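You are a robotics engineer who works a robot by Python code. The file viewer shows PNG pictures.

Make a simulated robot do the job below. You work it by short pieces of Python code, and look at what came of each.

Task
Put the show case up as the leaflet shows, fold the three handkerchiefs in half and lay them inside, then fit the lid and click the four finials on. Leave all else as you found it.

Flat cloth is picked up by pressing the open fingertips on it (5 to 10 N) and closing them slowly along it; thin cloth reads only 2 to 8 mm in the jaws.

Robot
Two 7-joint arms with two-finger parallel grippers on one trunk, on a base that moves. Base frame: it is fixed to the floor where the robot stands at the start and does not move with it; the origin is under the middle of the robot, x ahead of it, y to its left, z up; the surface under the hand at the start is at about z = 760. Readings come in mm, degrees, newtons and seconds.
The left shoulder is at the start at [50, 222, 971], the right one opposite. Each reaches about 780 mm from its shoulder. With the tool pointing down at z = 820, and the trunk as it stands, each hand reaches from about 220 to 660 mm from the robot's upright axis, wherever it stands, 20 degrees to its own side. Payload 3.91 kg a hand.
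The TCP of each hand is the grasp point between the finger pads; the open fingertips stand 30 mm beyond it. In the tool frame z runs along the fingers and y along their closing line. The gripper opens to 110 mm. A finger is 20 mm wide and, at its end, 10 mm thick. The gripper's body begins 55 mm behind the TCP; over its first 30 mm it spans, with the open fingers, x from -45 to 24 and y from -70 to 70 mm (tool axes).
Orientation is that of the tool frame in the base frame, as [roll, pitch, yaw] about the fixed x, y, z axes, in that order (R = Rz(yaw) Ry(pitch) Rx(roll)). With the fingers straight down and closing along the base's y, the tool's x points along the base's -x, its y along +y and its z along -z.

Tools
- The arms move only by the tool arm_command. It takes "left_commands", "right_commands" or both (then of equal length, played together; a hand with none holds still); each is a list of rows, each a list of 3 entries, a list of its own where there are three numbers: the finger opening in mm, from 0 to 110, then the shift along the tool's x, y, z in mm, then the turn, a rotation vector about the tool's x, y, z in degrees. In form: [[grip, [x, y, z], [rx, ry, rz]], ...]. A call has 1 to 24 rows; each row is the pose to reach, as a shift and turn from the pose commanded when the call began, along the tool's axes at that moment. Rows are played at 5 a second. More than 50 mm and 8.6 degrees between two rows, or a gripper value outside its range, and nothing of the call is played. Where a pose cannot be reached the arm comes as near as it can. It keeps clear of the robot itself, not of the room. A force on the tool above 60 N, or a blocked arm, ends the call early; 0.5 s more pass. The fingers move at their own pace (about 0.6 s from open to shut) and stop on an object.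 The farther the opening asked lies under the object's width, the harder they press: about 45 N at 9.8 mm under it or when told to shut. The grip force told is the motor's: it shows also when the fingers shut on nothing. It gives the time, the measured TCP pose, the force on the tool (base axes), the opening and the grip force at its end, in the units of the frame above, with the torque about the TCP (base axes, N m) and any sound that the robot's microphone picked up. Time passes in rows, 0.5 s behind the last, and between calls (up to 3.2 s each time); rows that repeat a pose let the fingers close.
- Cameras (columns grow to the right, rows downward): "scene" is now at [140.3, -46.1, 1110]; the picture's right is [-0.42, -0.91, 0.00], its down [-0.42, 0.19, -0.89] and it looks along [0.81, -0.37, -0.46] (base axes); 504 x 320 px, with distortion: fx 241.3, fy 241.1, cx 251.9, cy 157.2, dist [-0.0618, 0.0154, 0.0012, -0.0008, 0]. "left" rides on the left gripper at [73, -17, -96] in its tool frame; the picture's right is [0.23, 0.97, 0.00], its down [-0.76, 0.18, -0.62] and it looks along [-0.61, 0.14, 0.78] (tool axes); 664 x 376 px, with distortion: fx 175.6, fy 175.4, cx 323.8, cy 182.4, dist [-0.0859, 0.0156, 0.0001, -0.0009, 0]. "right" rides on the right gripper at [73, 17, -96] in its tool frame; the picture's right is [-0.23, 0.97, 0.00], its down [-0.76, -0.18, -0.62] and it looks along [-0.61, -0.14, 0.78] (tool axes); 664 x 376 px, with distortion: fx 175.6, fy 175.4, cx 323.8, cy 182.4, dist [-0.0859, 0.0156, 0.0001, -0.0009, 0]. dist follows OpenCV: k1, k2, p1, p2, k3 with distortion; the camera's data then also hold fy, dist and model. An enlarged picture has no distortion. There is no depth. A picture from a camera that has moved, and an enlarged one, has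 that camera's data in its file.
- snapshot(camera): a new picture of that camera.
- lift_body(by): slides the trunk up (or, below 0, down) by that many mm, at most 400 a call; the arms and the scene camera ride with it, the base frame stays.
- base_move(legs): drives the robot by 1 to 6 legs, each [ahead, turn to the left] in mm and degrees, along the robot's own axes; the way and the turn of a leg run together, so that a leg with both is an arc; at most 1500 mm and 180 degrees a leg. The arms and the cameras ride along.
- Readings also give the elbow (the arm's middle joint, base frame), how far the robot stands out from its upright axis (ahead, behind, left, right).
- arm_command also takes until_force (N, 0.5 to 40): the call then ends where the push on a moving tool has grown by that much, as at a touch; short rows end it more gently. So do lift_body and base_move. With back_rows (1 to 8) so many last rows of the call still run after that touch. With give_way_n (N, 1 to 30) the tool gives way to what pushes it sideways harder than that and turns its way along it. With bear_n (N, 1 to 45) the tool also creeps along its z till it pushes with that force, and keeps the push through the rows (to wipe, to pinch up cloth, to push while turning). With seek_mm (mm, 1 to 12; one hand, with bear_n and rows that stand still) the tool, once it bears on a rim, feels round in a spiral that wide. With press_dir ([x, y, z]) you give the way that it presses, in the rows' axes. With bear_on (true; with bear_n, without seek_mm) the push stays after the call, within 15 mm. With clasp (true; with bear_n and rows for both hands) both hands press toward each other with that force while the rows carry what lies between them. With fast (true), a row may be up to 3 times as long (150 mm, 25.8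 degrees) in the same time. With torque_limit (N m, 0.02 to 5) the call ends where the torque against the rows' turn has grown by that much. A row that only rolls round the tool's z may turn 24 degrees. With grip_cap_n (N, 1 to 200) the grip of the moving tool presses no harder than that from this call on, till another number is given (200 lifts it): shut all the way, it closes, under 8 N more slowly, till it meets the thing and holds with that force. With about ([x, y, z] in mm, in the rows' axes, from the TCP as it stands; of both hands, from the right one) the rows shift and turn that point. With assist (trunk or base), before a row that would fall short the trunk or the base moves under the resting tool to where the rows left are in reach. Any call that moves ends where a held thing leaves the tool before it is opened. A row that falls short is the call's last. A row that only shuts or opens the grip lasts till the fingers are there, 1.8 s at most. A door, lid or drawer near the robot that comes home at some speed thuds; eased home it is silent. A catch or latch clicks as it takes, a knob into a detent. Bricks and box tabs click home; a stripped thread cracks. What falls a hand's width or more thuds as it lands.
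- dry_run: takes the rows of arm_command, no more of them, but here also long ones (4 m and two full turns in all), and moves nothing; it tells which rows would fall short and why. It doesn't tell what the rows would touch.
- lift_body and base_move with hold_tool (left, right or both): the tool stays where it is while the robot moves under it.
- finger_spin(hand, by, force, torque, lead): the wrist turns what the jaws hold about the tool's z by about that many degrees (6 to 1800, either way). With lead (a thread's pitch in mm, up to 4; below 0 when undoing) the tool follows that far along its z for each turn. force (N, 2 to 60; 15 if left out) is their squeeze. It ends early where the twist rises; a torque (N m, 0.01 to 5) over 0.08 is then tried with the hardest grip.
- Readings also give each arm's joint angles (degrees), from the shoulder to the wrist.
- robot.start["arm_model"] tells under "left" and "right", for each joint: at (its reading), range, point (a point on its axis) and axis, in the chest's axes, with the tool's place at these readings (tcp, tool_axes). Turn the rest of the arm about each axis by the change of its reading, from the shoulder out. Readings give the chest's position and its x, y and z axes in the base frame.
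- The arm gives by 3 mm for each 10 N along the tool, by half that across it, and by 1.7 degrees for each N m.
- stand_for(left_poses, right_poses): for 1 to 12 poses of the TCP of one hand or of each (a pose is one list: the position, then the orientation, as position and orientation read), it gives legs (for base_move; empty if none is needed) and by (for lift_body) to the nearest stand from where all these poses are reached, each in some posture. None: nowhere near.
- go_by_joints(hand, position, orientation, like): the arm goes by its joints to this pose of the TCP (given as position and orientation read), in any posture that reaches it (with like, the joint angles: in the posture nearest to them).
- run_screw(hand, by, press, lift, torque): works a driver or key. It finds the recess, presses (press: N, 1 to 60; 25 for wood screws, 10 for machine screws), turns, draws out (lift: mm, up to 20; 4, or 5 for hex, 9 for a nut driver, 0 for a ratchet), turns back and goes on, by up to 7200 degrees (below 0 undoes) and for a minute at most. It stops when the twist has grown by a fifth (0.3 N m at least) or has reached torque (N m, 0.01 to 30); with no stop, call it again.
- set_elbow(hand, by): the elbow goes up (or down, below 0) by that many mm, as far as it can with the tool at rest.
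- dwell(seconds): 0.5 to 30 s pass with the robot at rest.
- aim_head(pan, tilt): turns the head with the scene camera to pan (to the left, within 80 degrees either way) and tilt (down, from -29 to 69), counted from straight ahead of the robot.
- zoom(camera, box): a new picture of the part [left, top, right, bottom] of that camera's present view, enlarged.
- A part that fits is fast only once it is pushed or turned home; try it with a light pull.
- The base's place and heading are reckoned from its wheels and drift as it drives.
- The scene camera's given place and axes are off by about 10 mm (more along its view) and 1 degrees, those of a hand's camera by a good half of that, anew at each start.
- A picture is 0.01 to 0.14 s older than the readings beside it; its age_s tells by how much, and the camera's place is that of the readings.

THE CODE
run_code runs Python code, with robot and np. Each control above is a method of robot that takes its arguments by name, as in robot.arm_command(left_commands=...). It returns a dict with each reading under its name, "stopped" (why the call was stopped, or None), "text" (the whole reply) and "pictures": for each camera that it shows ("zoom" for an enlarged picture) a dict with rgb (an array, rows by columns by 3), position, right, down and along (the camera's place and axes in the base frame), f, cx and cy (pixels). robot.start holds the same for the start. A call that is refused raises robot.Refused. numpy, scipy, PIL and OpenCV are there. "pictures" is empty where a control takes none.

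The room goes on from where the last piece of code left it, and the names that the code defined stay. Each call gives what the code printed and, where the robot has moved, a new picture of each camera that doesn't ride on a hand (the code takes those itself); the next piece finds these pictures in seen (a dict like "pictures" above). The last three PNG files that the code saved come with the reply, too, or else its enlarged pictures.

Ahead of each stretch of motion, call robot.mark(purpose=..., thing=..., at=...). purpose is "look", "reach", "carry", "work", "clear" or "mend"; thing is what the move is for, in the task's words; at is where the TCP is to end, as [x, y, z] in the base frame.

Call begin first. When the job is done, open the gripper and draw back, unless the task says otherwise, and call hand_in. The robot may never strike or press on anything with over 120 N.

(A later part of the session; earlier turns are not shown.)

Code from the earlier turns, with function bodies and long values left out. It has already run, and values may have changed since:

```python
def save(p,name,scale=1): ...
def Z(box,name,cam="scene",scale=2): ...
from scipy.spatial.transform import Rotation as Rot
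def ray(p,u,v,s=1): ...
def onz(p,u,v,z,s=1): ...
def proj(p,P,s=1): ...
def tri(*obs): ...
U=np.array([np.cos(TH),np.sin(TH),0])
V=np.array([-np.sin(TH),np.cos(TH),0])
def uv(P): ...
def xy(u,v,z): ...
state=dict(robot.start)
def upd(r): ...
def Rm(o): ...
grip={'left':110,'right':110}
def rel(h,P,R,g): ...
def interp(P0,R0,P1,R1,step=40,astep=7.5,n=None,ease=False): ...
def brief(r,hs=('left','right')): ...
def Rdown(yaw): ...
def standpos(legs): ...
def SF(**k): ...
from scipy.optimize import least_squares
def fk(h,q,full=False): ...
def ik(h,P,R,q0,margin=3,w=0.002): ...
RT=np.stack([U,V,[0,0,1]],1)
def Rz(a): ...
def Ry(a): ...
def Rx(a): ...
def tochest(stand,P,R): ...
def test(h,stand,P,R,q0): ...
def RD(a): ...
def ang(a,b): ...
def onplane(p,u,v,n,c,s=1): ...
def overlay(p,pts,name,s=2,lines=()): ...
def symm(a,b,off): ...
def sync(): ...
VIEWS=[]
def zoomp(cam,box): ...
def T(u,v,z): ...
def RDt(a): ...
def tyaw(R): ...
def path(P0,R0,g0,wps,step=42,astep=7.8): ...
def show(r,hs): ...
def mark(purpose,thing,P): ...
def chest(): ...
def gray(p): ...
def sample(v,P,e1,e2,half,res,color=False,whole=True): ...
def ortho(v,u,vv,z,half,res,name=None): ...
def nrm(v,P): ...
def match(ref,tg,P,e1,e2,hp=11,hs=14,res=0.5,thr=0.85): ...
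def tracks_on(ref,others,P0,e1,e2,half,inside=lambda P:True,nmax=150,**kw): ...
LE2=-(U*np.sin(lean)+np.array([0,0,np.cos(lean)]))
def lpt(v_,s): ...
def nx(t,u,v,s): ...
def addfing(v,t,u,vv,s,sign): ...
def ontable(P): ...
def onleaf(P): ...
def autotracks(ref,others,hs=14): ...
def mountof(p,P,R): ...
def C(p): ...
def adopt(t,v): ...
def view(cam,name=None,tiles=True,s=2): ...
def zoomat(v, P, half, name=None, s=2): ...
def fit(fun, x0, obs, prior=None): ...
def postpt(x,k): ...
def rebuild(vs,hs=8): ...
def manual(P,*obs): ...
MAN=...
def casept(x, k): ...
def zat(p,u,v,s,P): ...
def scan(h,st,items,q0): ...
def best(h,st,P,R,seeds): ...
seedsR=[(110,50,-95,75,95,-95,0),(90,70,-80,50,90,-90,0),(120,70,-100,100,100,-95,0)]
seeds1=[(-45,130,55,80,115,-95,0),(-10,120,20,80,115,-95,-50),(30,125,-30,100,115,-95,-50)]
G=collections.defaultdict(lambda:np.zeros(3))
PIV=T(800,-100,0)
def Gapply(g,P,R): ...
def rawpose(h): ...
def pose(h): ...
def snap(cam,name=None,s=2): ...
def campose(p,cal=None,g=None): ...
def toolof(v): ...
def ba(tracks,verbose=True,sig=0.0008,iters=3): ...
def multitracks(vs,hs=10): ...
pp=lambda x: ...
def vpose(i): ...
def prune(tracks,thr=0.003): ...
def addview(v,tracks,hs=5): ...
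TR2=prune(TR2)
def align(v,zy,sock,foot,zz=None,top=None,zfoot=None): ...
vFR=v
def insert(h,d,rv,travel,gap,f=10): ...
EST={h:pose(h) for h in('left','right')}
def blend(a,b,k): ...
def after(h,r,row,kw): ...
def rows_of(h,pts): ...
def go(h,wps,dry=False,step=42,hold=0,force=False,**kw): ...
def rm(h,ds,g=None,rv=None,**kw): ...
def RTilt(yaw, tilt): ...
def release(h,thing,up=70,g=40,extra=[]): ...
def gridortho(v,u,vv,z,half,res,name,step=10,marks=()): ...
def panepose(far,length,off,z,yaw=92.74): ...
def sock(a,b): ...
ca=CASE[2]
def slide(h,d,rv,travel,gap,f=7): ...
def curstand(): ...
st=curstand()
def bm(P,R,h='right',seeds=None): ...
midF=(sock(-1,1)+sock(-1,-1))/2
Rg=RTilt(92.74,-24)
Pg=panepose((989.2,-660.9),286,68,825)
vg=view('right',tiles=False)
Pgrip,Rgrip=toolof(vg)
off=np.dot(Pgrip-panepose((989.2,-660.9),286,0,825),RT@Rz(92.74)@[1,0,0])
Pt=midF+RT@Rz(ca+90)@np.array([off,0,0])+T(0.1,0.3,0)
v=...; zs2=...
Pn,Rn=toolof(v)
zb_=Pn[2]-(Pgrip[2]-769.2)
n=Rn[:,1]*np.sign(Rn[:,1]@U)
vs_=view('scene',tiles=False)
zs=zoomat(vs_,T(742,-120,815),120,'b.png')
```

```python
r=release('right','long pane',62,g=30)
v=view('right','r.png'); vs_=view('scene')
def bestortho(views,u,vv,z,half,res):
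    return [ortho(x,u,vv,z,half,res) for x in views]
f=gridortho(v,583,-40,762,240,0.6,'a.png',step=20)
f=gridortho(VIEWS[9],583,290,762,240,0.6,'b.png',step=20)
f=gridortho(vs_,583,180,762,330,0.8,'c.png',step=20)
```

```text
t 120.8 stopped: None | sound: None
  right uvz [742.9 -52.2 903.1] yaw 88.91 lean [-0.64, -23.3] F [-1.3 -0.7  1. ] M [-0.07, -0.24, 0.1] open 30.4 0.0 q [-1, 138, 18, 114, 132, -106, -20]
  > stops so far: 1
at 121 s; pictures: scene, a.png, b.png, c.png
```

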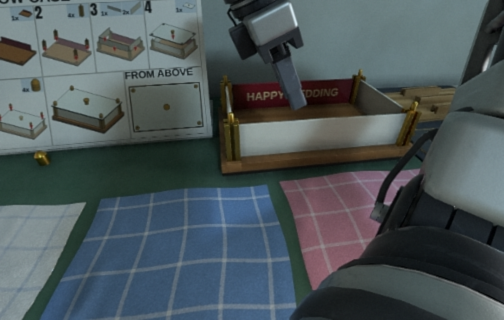

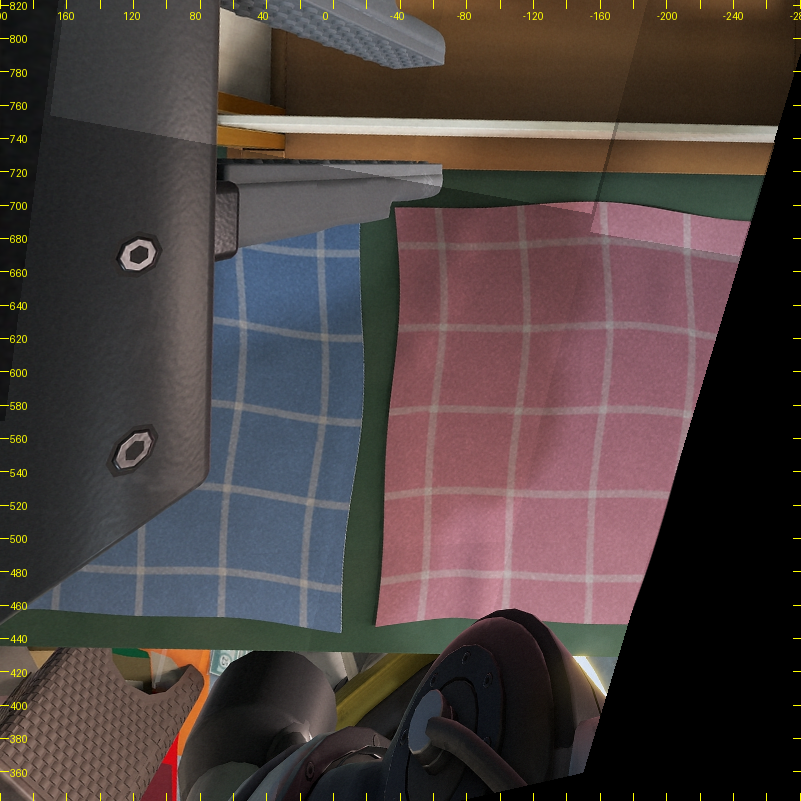

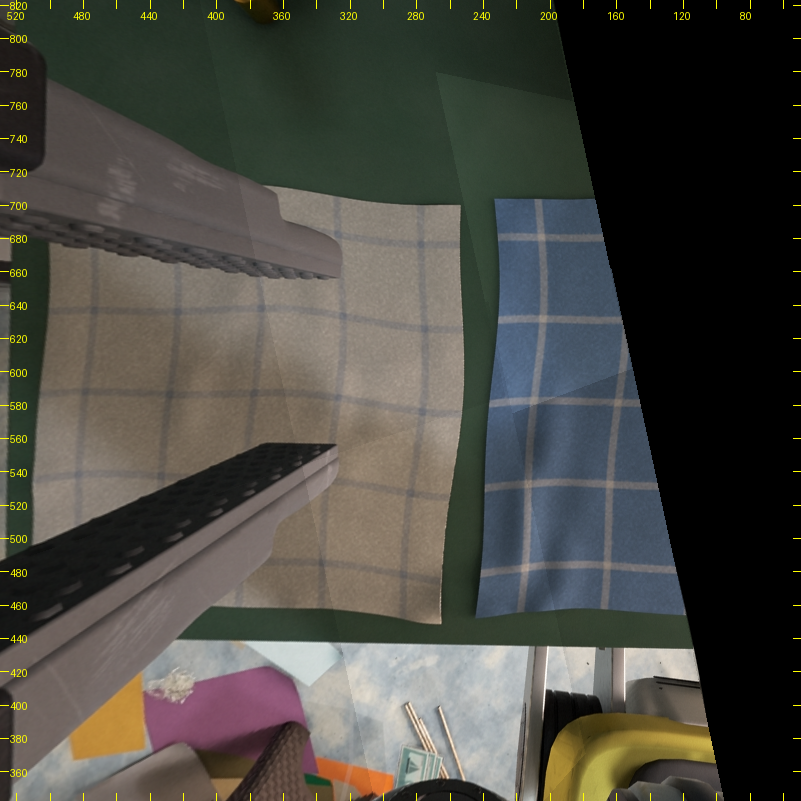

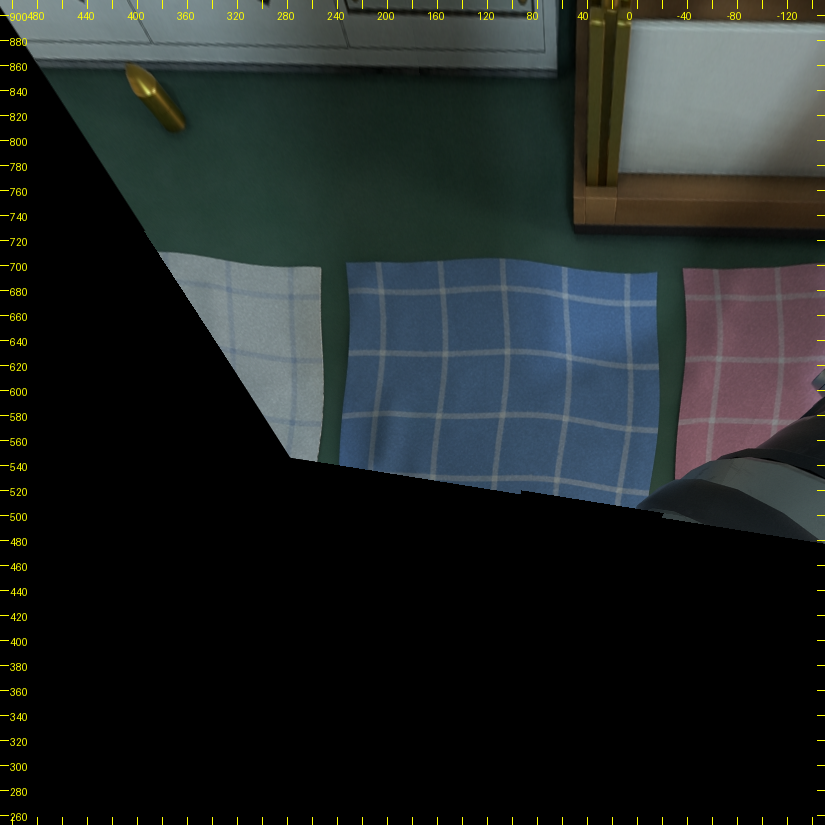

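```python
f=gridortho(vFR,583,-150,762,170,0.45,'a.png',step=20)
f=gridortho(VIEWS[3],583,400,762,170,0.45,'b.png',step=20)
def RH(t=0,yaw=0): return RT@Rz(yaw)@Ry(-t)@Rdown(270)
print(RT.T@RH(30)[:,2])
seedsL=[(133,30,-115,85,-50,85,-30),(150,60,-115,110,-46,105,-30),(100,50,-100,60,-60,80,-50)]
def tipP(u,v,z,t): return T(u,v,z)-RH(t)[:,2]*30
def row(st_,items):
    global st
    st=st_; out=[]
    for n,h,P,R in items:
        if h=='left': b=bm(P,R,'left',seedsL); out.append('%s:%s'%(n,b and b[0]))
        else:
            b1=bm(P,R,'right',seeds1); b2=bm(P,R,'right',seedsR); out.append('%s:%s/%s'%(n,b1 and b1[0],b2 and b2[0]))
    print(st_[2],' '.join(out))
for name,vl,vr,hs_ in(('pink',-52,-266,(-35,-25,-15,-5)),('blue',218,1,(-5,5,15,25)),('white',487,271,(35,45,55,65))):
    print(name)
    for hd in hs_:
        row((310,36,hd,872),[('L','left',T(575,vl,791),RH()),('Lup','left',T(600,vl,920),RH(10)),('R','right',T(572,vr,791),RH()),('Rup','right',T(600,vr,920),RH(10))])
print('case')
for hd in (-25,-15,-5,5):
    row((310,36,hd,872),[(h[0]+n,h,tipP(u,vv,z,t),RH(t)) for h,vv in(('left',-14),('right',-228)) for n,u,z,t in(('over',750,960,25),('back',905,890,30),('end',792,795,15))])
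```

```text
[ 0.5 -0.  -0.9]
pink
-35 L:14 Lup:20 R:0/33 Rup:None/27
-25 L:21 Lup:24 R:10/27 Rup:8/24
-15 L:29 Lup:25 R:18/18 Rup:18/18
-5 L:26 Lup:27 R:10/10 Rup:23/10
blue
-5 L:2 Lup:14 R:None/22 Rup:None/25
5 L:9 Lup:21 R:None/15 Rup:None/23
15 L:17 Lup:24 R:4/7 Rup:4/20
25 L:26 Lup:28 R:0/0 Rup:12/16
white
35 L:28 Lup:24 R:None/31 Rup:None/22
45 L:29 Lup:26 R:None/35 Rup:None/22
55 L:28 Lup:23 R:None/28 Rup:None/19
65 L:16 Lup:3 R:9/19 Rup:5/17
case
-25 lover:19 lback:28 lend:30 rover:None/30 rback:None/19 rend:None/36
-15 lover:22 lback:32 lend:34 rover:1/28 rback:None/38 rend:None/35
-5 lover:25 lback:24 lend:32 rover:13/23 rback:0/36 rend:10/33
5 lover:19 lback:7 lend:19 rover:21/14 rback:14/32 rend:24/27
at 121 s; pictures: a.png, b.png
```

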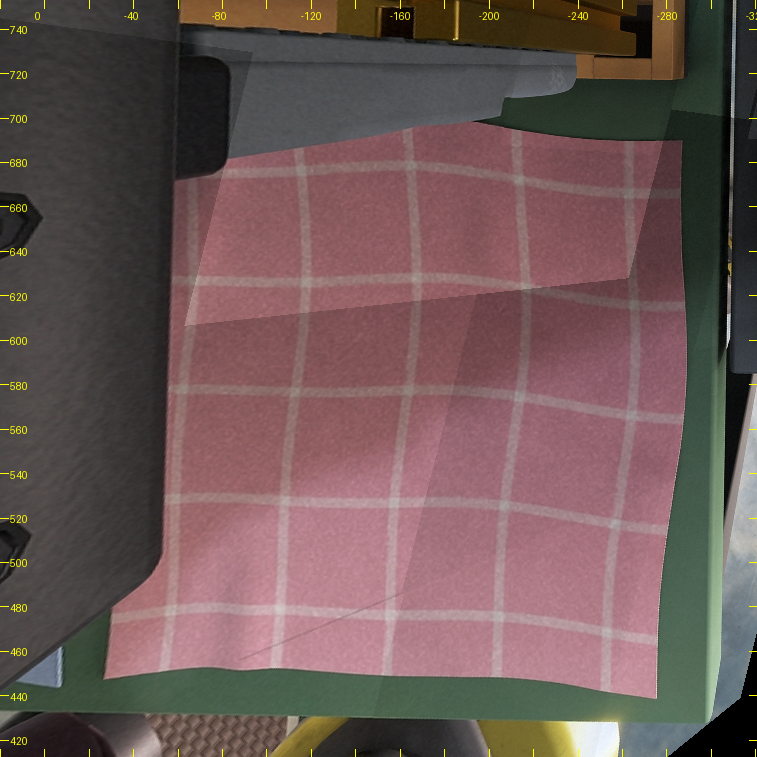

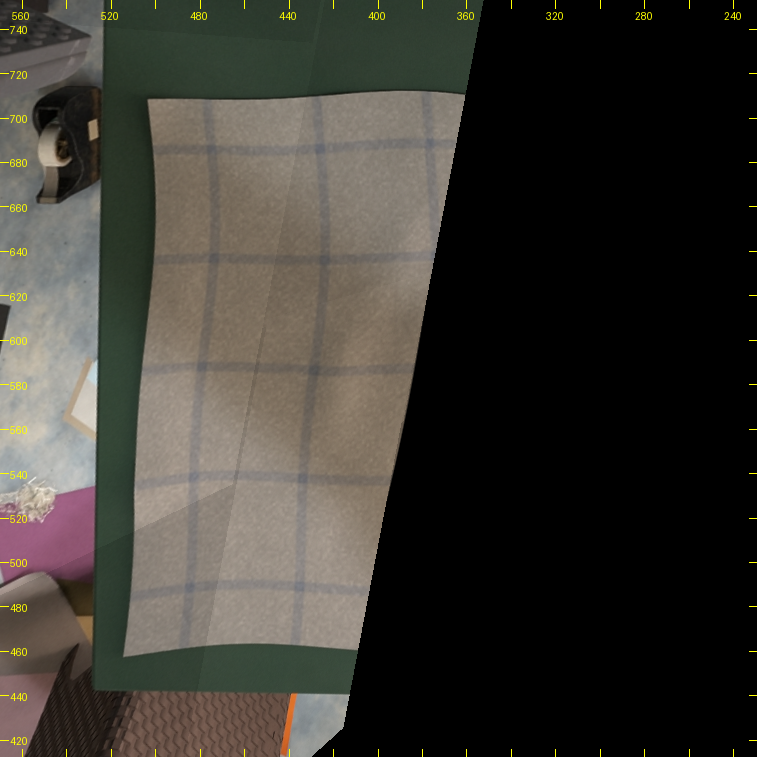

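```python
mark('reach','pink handkerchief',T(563,-268,791))
r=upd(robot.base_move(legs=[[0,-51]])); show(r,['left','right'])
G[4]=G[3].copy(); STAND=4
for h in EST: EST[h]=pose(h)
r=upd(robot.aim_head(pan=-12,tilt=44))
st=curstand(); print(st)
vL4=view('left','l.png'); vR4=view('right','r.png'); vS4=view('scene','s.png',s=2.5)
Pr=T(575,-268,935); print(bm(Pr,RH(),'right',seedsR),bm(T(563,-268,791),RH(),'right',seedsR))
```

```text
t 123.5 stopped: None | sound: None
  left uvz [637.  247.1 937.6] yaw 84.71 lean [-0.19, 0.12] F [-1.1 -0.8  0.8] M [-0.04, -0.36, -0.14] open 42.4 0.1 q [158, 63, -114, 116, -46, 112, -29]
  right uvz [ 511.9 -356.4  902.9] yaw 37.61 lean [-18.59, -14.2] F [-1.8  0.4  2.1] M [-0.29, -0.18, 0.03] open 30.4 0.0 q [-1, 138, 18, 114, 132, -106, -20]
  > stops so far: 1
(np.float64(310.5175233190777), np.float64(36.142223140771335), np.float64(-11.779234313637875), np.float64(871.5))
(10, [153, 54, -115, 109, 132, -105, -49]) (14, [133, 67, -112, 130, 113, -93, -41])
at 125 s; pictures: scene, l.png, r.png, s.png
```

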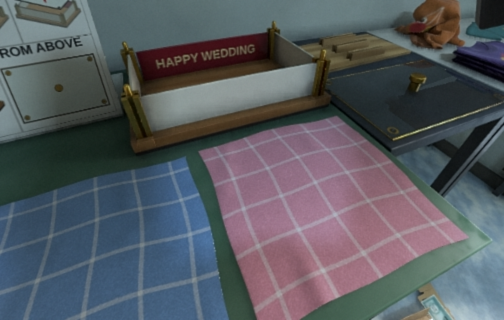

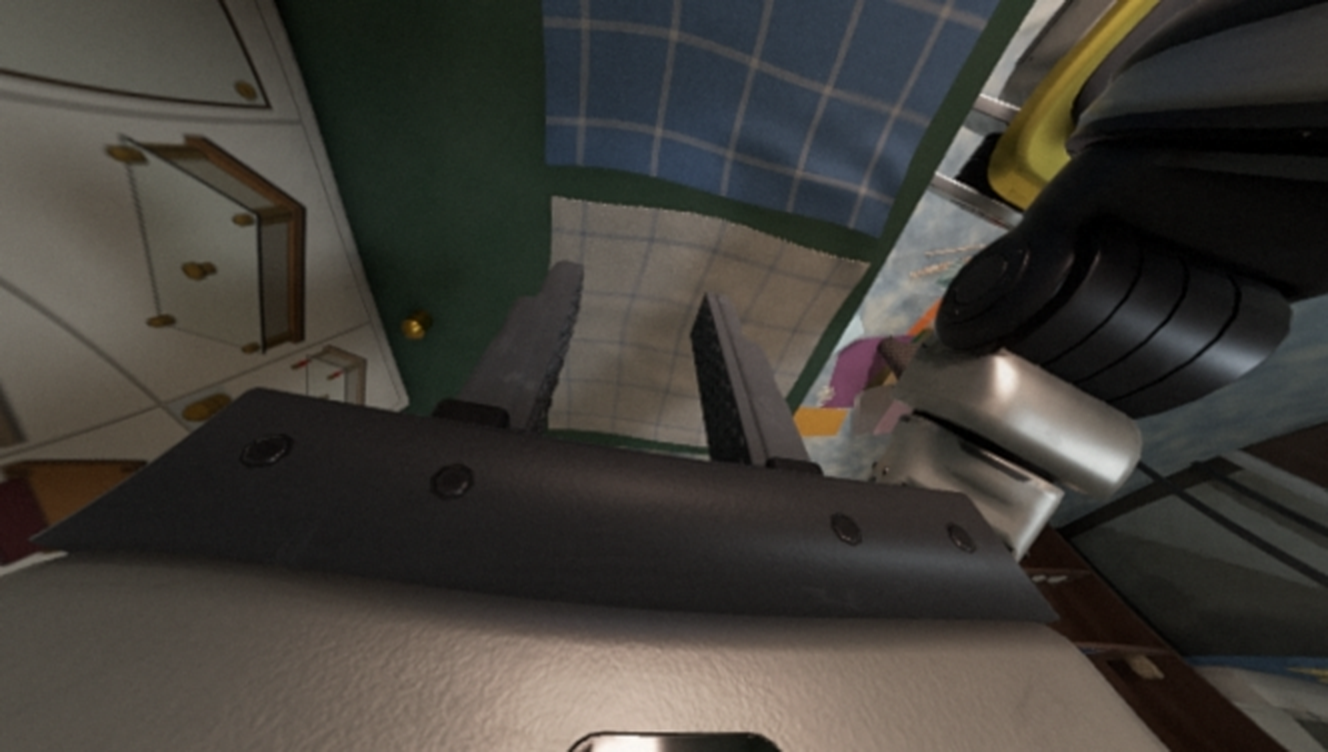

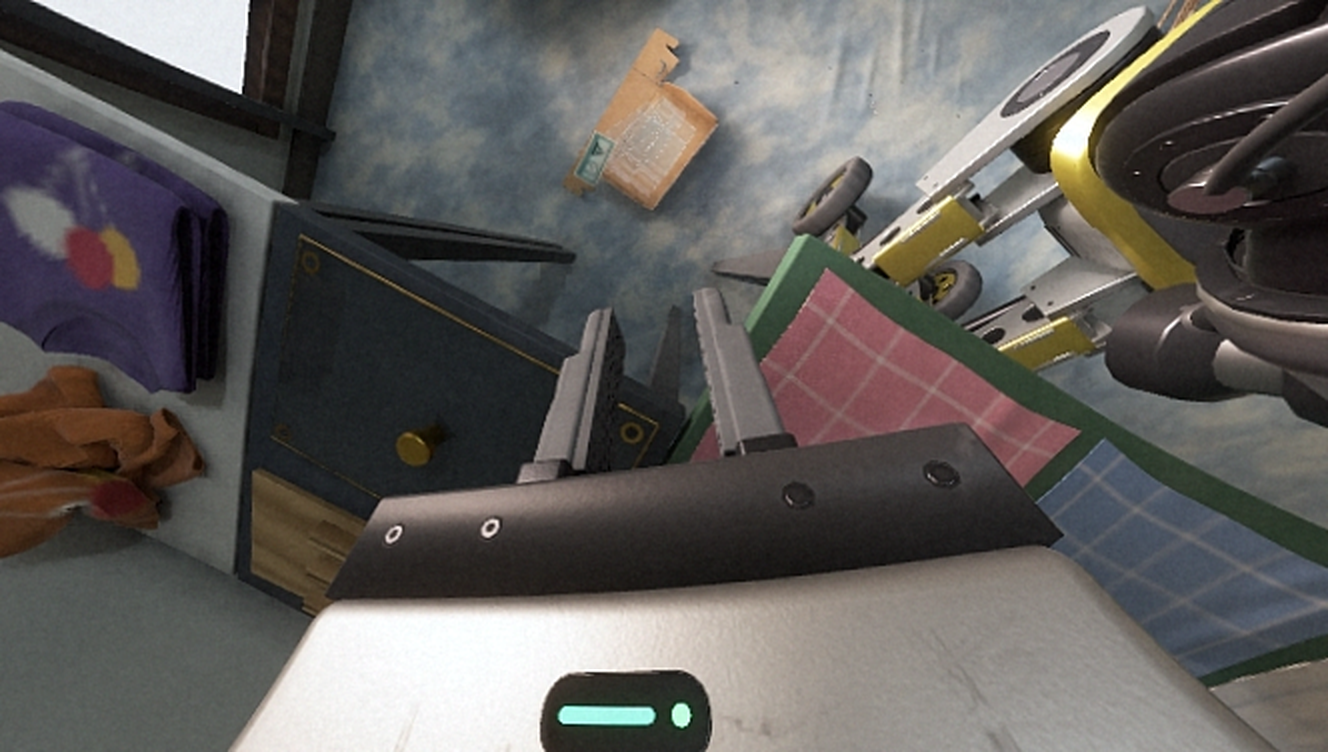

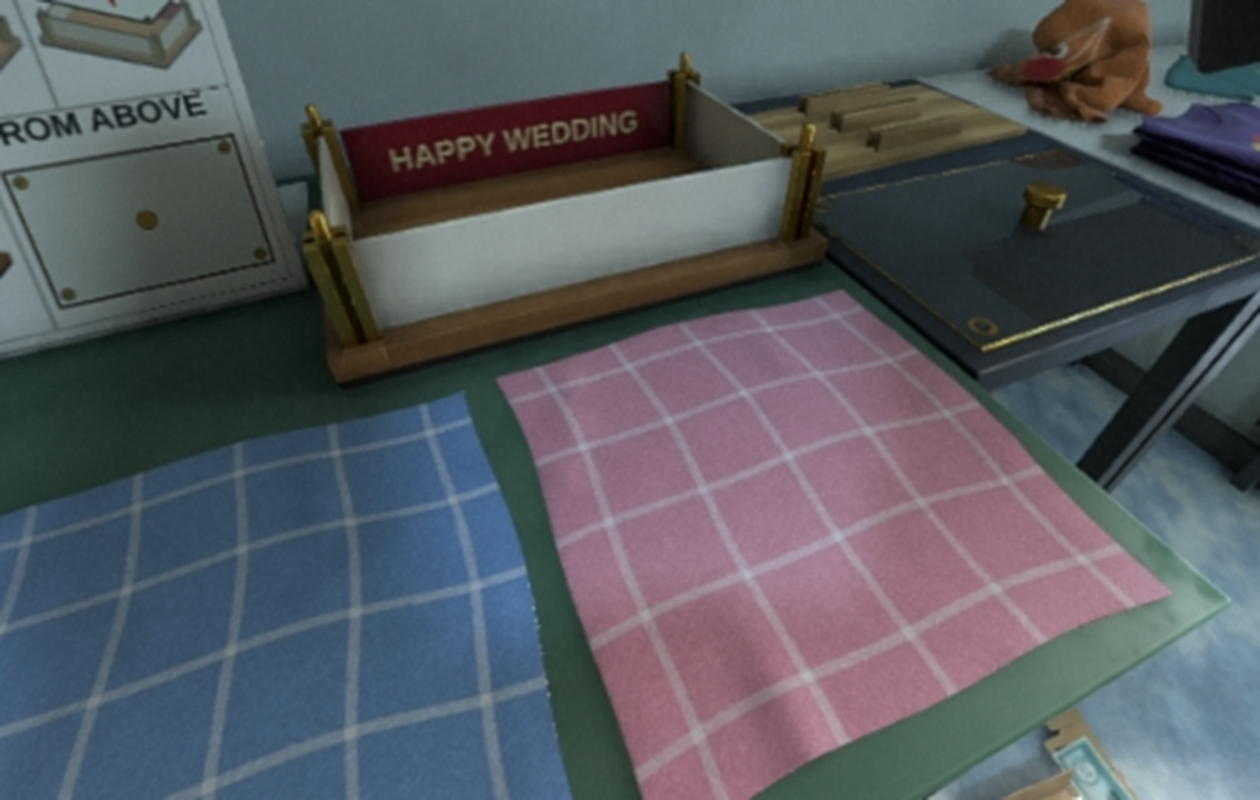

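```python
def register(vs,tracks,hs=9):
    ids=[v['id'] for v in vs]; s=vs[0]['stand']; obs=[]
    for v in vs:
        for t in tracks:
            if 'X' not in t or t.get('dead'): continue
            ref=VIEWS[t['obs'][0][0]]; e2=-U if ontable(t['P']) else LE2
            o,R=campose(ref); d=R@np.r_[t['obs'][0][1],1]; X=o+d*np.dot(t['X']-o,d)/np.dot(d,d)
            Q=match(ref,v,X,-V,e2,hs=hs)
            if Q is not None: obs.append((v,nrm(v,Q),t['X']))
    def f(g):
        ps={v['id']:campose(v,None,g*[1,1,0.001]) for v in vs}; e=[]
        for v,n,X in obs:
            o,R=ps[v['id']]; d=R@np.r_[n,1]; e+=list(np.cross(X-o,d/np.linalg.norm(d)))
        return np.array(e)
    s_=least_squares(f,G[s]/[1,1,0.001],loss='cauchy',f_scale=0.5); old=G[s].copy(); G[s]=s_.x*[1,1,0.001]
    print('register',len(obs),'G',G[s][:2],round(np.degrees(G[s][2]),2),'med res',np.median(np.linalg.norm(s_.fun.reshape(-1,3),axis=1)).round(2))
    for h in EST: EST[h]=pose(h)
TR2=prune(TR2); ba(TR2+MAN,iters=1)
register([vL4,vR4,vS4],TR2)
st=curstand()
def armpts(h,q):
    P,R,pts,axs=fk(h,q,True); u,v_,hd,z=st; Q=Rz(hd); W=lambda p:Q@p+[u,v_,z]
    return W(P),W(P+R[:,2]*30),W(pts[3]),W(pts[5])
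q0=np.array(state['right_joint angles']); b=best('right',st,uv(T(575,-268,905)),RT.T@RH(),seedsR); q1=b[1]; print(q1)
for t in np.linspace(0,1,9):
    a=armpts('right',q0+(q1-q0)*t); print(round(t,2),'tip',a[1],'elbow',a[2],'wrist',a[3])
```

```text
left rot [-0.11, -0.08, -0.18] +- [0.05, 0.05, 0.05] t [ 2.6  3.3 15.2] +- [0.1 0.4 0.5]
right rot [-0.62, -0.42, -0.35] +- [0.04, 0.04, 0.05] t [-2.5 -2.9  2.3] +- [0.2 0.4 0.5]
scene rot [-0.04, 0.07, 0.68] +- [0.06, 0.06, 0.05] t [  1.6  -5.2 -29.6] +- [0.4 0.6 0.5]
stand 2 [-0.7 -0.5] -0.05
stand 3 [-1.9 -2.7] -0.39
n 264 median err mrad 0.22 inl 1.0 finger [-0.33, 1.02, 0.07] fres 1.0 maxdev mm 0.37
register 180 G [0.1 0.7] 0.07 med res 0.14
[ 149.1   57.7 -113.7  114.4  128.6 -103.1  -46.5]
0.0 tip [ 505.  -362.7  875.5] elbow [ 298.9 -385.9 1097.3] wrist [ 576.  -307.6 1076.3]
0.12 tip [ 474.6 -393.8  869. ] elbow [ 232.5 -413.4 1052.9] wrist [ 517.9 -383.9 1084.5]
0.25 tip [ 465.4 -401.5  845.7] elbow [ 199.3 -438.7  991.7] wrist [ 479.2 -436.6 1062.4]
0.38 tip [ 480.1 -388.4  822.9] elbow [ 202.6 -461.   932.2] wrist [ 474.2 -461.6 1030.3]
0.5 tip [ 509.  -359.7  812.9] elbow [ 236.  -478.5  891.7] wrist [ 498.7 -457.4 1009.7]
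0.62 tip [ 538.9 -323.4  817.7] elbow [ 285.4 -488.3  881.8] wrist [ 535.5 -426.4 1012.1]
0.75 tip [ 560.4 -289.6  832.2] elbow [ 333.  -487.6  905. ] wrist [ 565.8 -376.1 1034.4]
0.88 tip [ 572.  -268.7  851.2] elbow [ 362.5 -474.3  954.7] wrist [ 579.1 -318.7 1065.3]
1.0 tip [ 575. -268.  875.] elbow [ 362.8 -447.6 1017.4] wrist [ 575.1 -268.  1095. ]
at 125 s; pictures: none, as the robot has not moved
```

```python
def toraw(P,R):
    g=G[STAND]; Q=Rz(np.degrees(g[2])).T; return Q@(P-PIV-np.array([g[0],g[1],0]))+PIV,Q@R
P,R=toraw(T(570,-268,935),RH())
mark('reach','pink handkerchief',T(565,-268,791))
try:
    r=upd(robot.go_by_joints(hand='right',position=[float(x) for x in P],orientation=[float(x) for x in Rot.from_matrix(R).as_euler('xyz',degrees=True)],like=[150,55,-115,110,130,-104,-48]))
    show(r,['right']); EST['right']=pose('right')
except robot.Refused as e: print('refused',e)
f=gridortho(vS4,575,-150,762,170,0.4,'a.png',step=20)
```

```text
t 130.3 stopped: None | sound: None
  right uvz [ 569.8 -268.9  935.2] yaw 90.07 lean [-0.0, 0.1] F [ 0.6  0.1 -0.9] M [-0.13, 0.23, 0.19] open 30.4 0.1 q [148, 57, -108, 110, 131, -108, -46]
  > stops so far: 1
at 130 s; pictures: scene, a.png
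```

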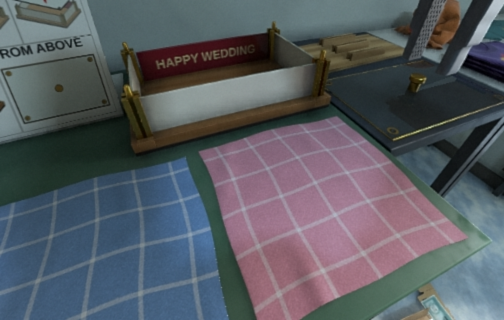

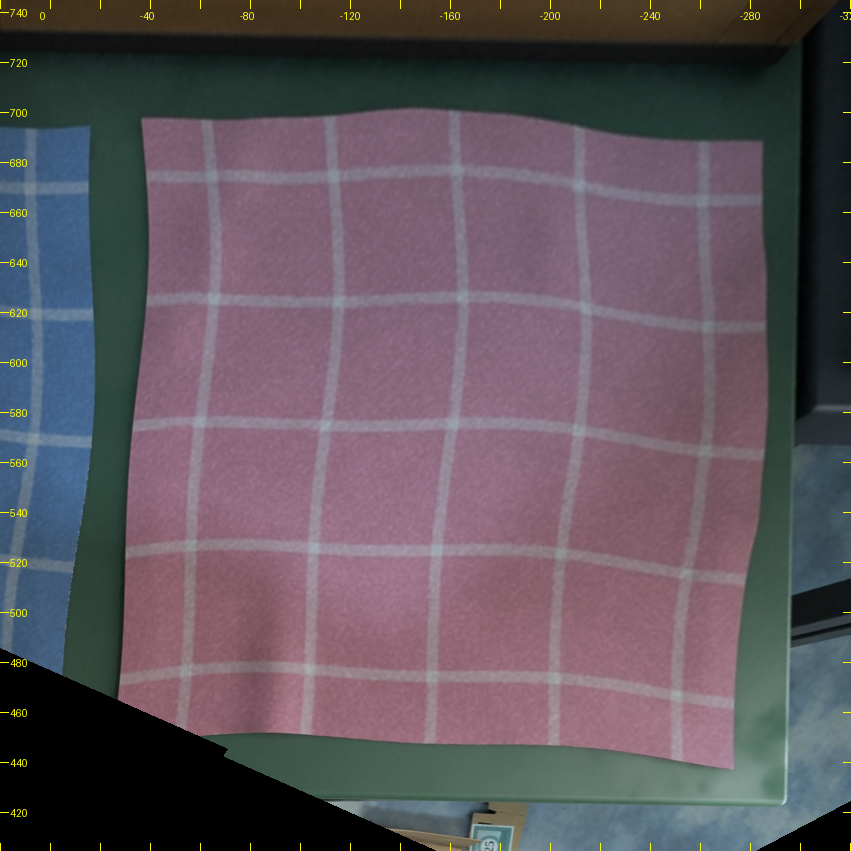

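```python
HS=('left','right')
def go2(wps,dry=False,step=42,astep=7.8,hold=0,force=False,**kw):
    # wps: list of (PL,RL,PR,RR,grip[,step])
    cur={h:EST[h] for h in HS}; g0=dict(grip); pts={h:[] for h in HS}
    for w in wps:
        tg={'left':(np.array(w[0],float),w[1]),'right':(np.array(w[2],float),w[3])}; stp=w[5] if len(w)>5 else step
        n=max(len(interp(*cur[h],*tg[h],stp,astep)) for h in HS)
        for h in HS:
            for i,(P,R) in enumerate(interp(*cur[h],*tg[h],n=n)): pts[h].append((P,R,g0[h]+(w[4]-g0[h])*(i+1)/n if w[4]>0 and g0[h]>0 else w[4]))
            g0[h]=w[4]
        cur=tg
    rows={}
    for h in HS: pts[h]+=[pts[h][-1]]*hold; rows[h+'_commands']=rows_of(h,pts[h])
    n=len(pts['left'])
    if n>24: print('too many rows',n); return None
    d=robot.dry_run(**rows)['text']
    if dry or 'every row is in reach' not in d:
        print(n,'rows;',d)
        if dry or not force: return None
    r=upd(robot.arm_command(**rows,**kw)); show(r,HS)
    for h in HS: grip[h]=pts[h][-1][2]; after(h,r,rows[h+'_commands'][-1],kw)
    return r
def pinchposes(L,R_,z):
    a=np.degrees(np.arctan2(-(L[0]-R_[0]),L[1]-R_[1])); return T(*L,z),RH(0,a),T(*R_,z),RH(0,a)
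PL,PR=(572.5,-52),(564.5,-261)
mark('reach','pink handkerchief',T(*PL,791))
a=pinchposes(PL,PR,830); b=pinchposes(PL,PR,796)
r=go2([(T(595,20,890),a[1],T(566,-263,880),a[3],50),(*a,50),(*b,50,18)])
if r:
    vl=view('left','l.png',tiles=False); vr=view('right','r.png',tiles=False)
```

```text
t 132.8 stopped: None | sound: None
  left uvz [572.2 -52.2 795.6] yaw 87.67 lean [0.1, 0.1] F [-0.7 -0.9  1. ] M [0.06, -0.15, -0.11] open 48.6 0.1 q [142, 4, -111, 112, -42, 63, 4]
  right uvz [ 564.3 -260.8  795.6] yaw 87.97 lean [0.1, -0.1] F [-0.4  0.   1.2] M [-0.05, 0.03, 0.26] open 50.2 0.1 q [136, 65, -115, 130, 115, -92, -38]
  > stops so far: 1
at 133 s; pictures: scene, l.png, r.png
```

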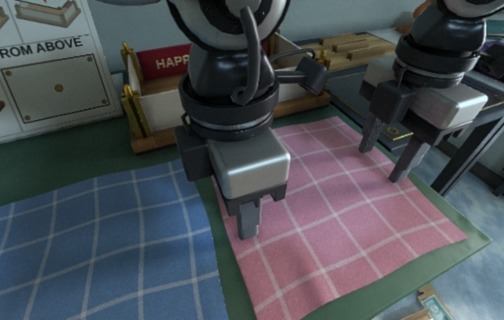

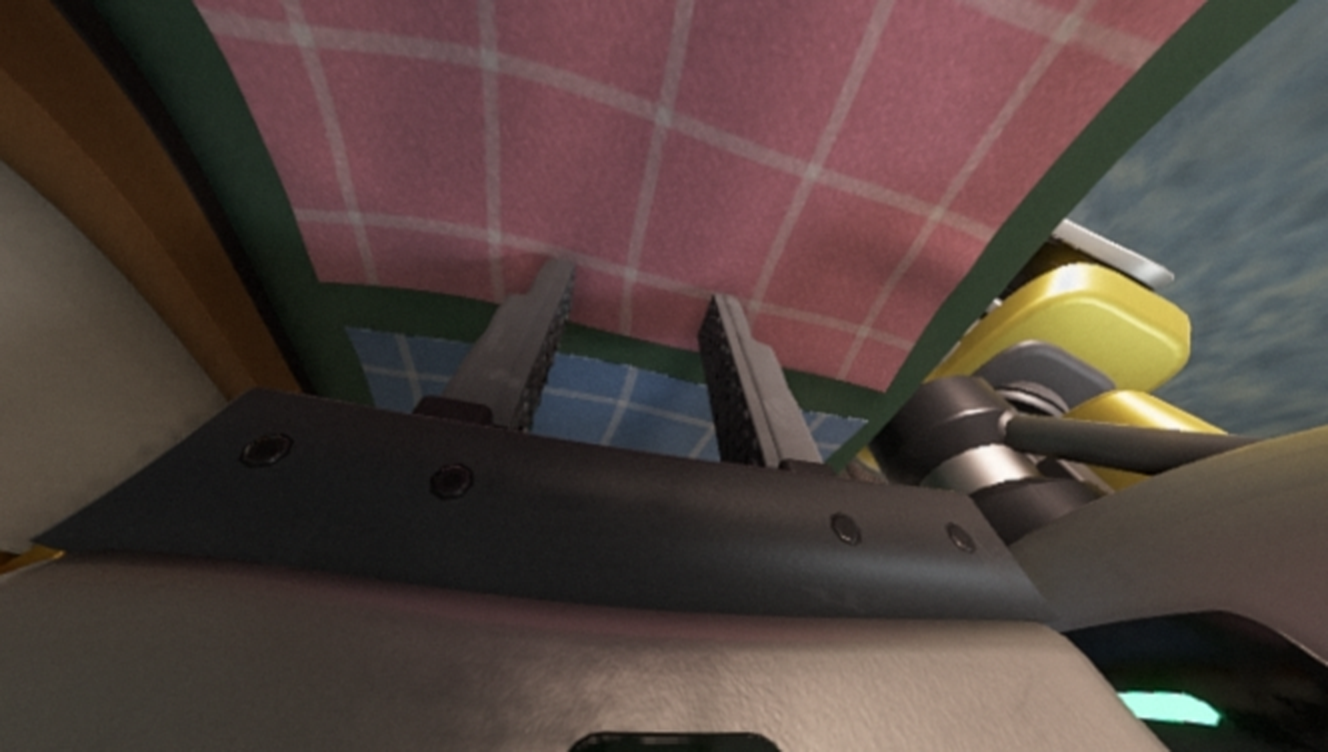

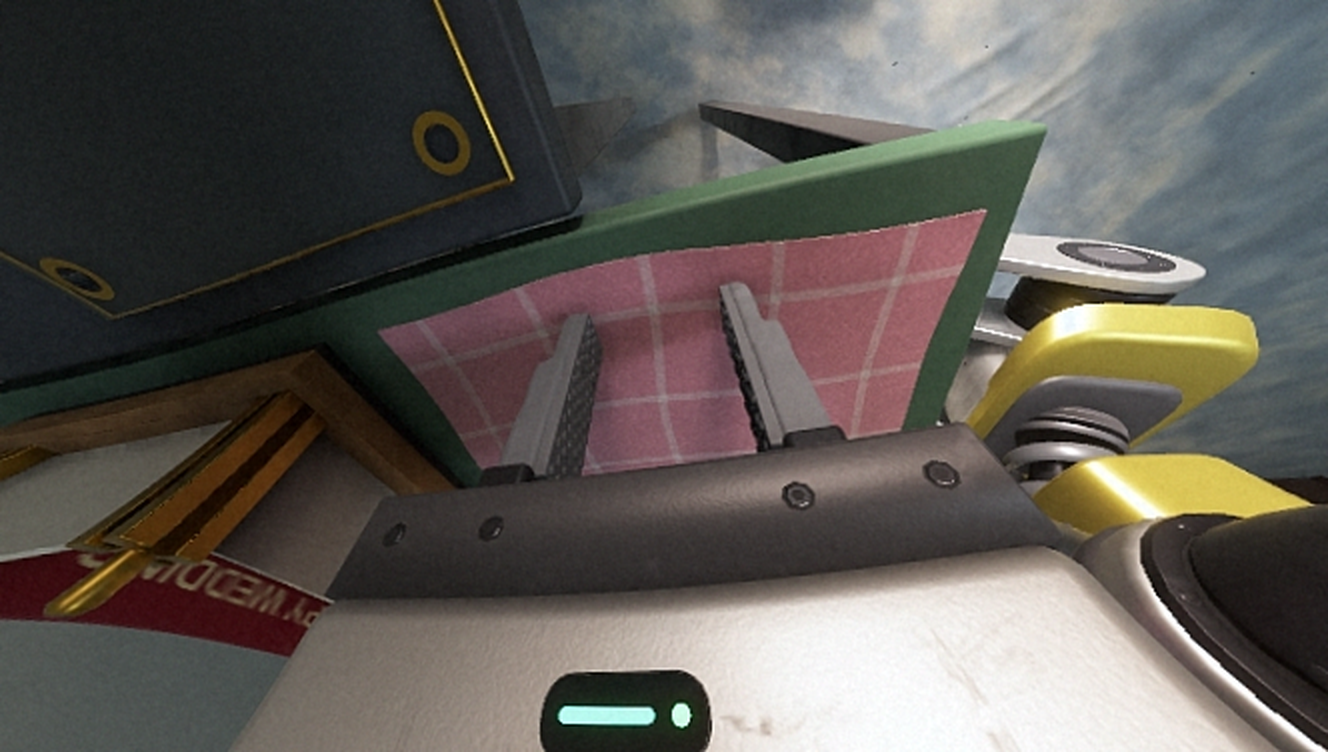

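```python
def pinch(w=50,f=7,wait=7):
    gs=[w]*wait+list(np.arange(w-4.5,4,-4.5))+[0,0,0]
    rows=[[float(g),[0,0,0],[0,0,0]] for g in gs]
    r=upd(robot.arm_command(left_commands=rows,right_commands=rows,bear_n=f)); show(r,HS)
    for h in HS: grip[h]=0; after(h,r,rows[-1],dict(bear_n=f))
    return r
mark('work','pink handkerchief',T(*PL,791))
r=pinch()
vl=view('left','l.png',tiles=False); vr=view('right','r.png',tiles=False)
```

```text
t 138.7 stopped: stopped in row 17 (right hand): the held thing left the tool; the commanded pose is now the measured one | sound: None
  left uvz [571.4 -51.9 791.7] yaw 87.77 lean [-0.11, -0.3] F [ 0.1 -1.5  0.8] M [-0.07, -0.09, -0.1] open 4.2 0.8 q [142, 4, -111, 113, -42, 62, 5]
  right uvz [ 564.  -259.9  791.5] yaw 87.67 lean [0.2, -0.01] F [-0.5  0.9  3.3] M [0.13, 0.1, 0.1] open 4.4 0.3 q [135, 66, -115, 131, 114, -92, -37]
  > left_mean force: [-0.95, -1.11, 6.11]
  > right_mean force: [-0.6, 1.02, 6.16]
  > stops so far: 1
  > stopped in row 17 (right hand): the held thing left the tool; the commanded pose is now the measured one
at 139 s; pictures: scene, l.png, r.png
```

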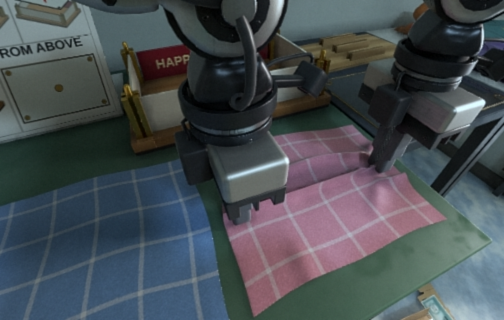

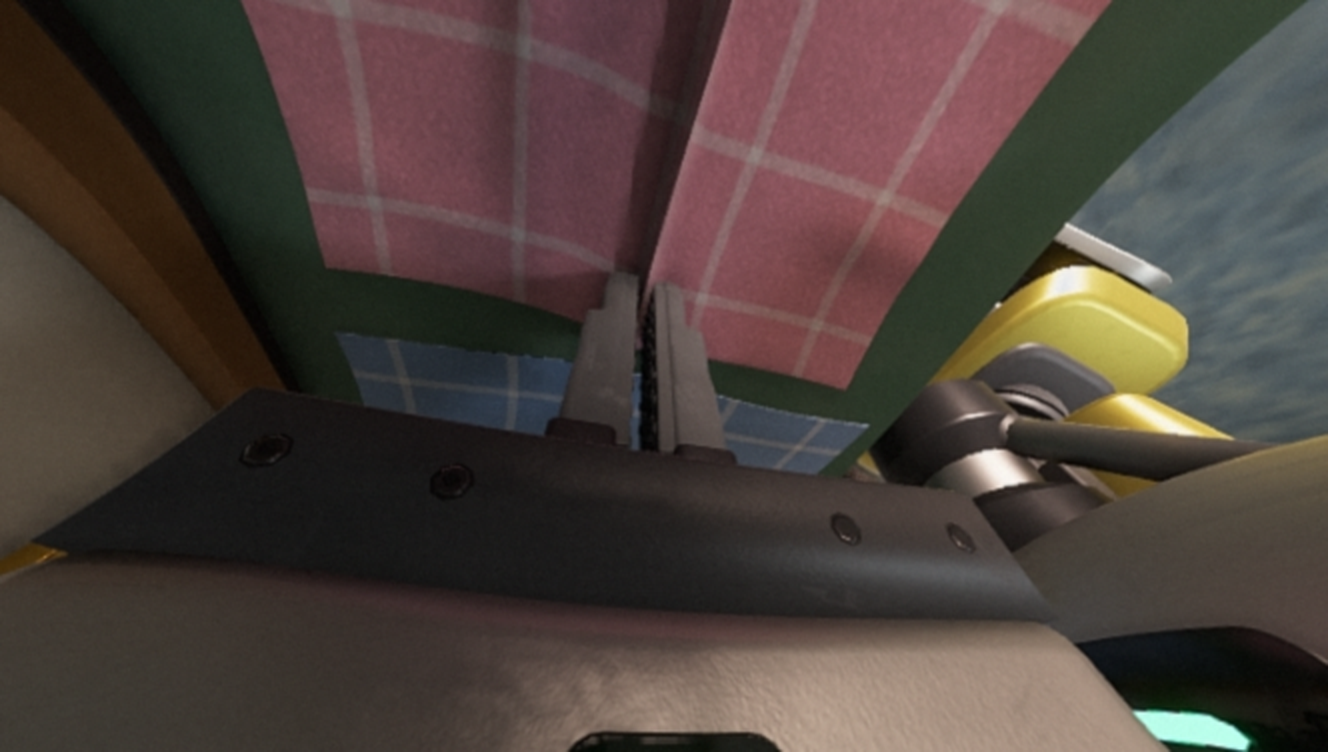

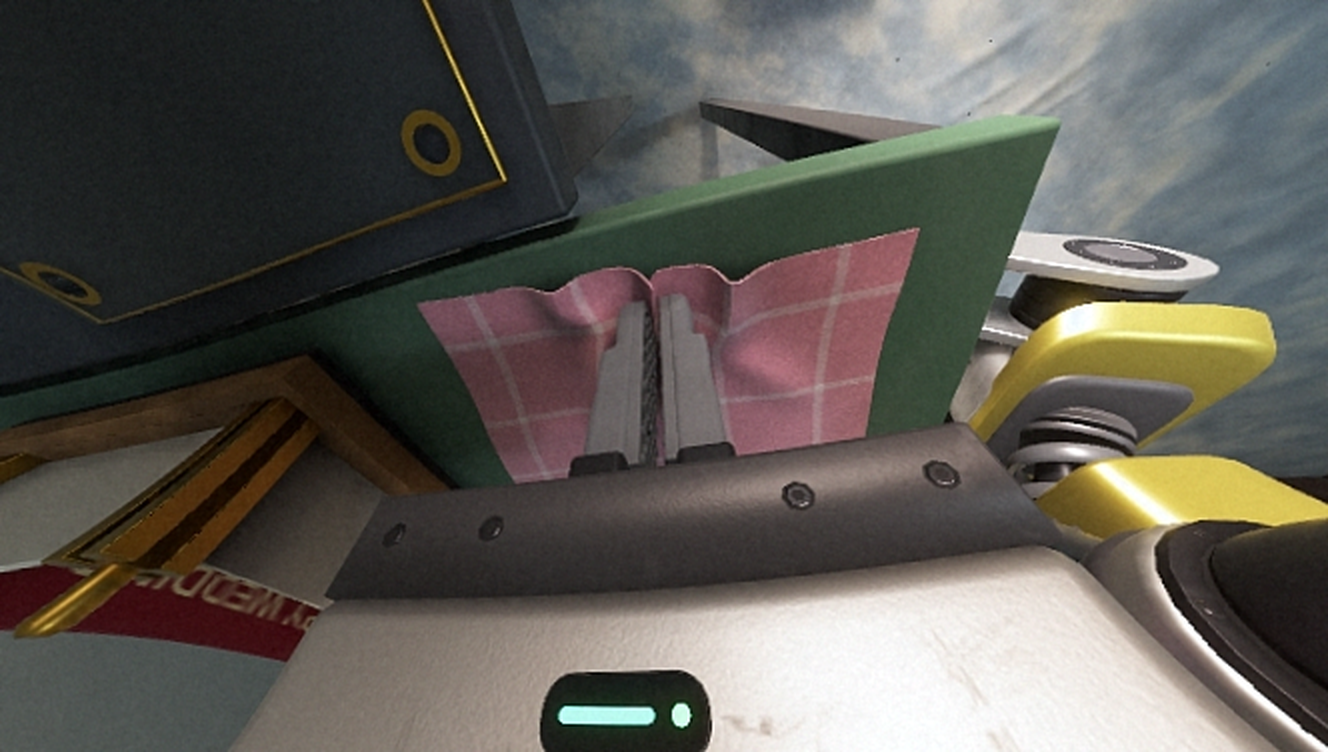

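```python
grip['left']=4.2; grip['right']=4.4
zoomat(vl,pose('left')[0]-[0,0,22],45,'a.png'); zoomat(vr,pose('right')[0]-[0,0,22],45,'b.png')
vs_=view('scene',tiles=False); zoomat(vs_,T(568,-190,775),75,'c.png');
```

```text
at 139 s; pictures: a.png, b.png, c.png
```

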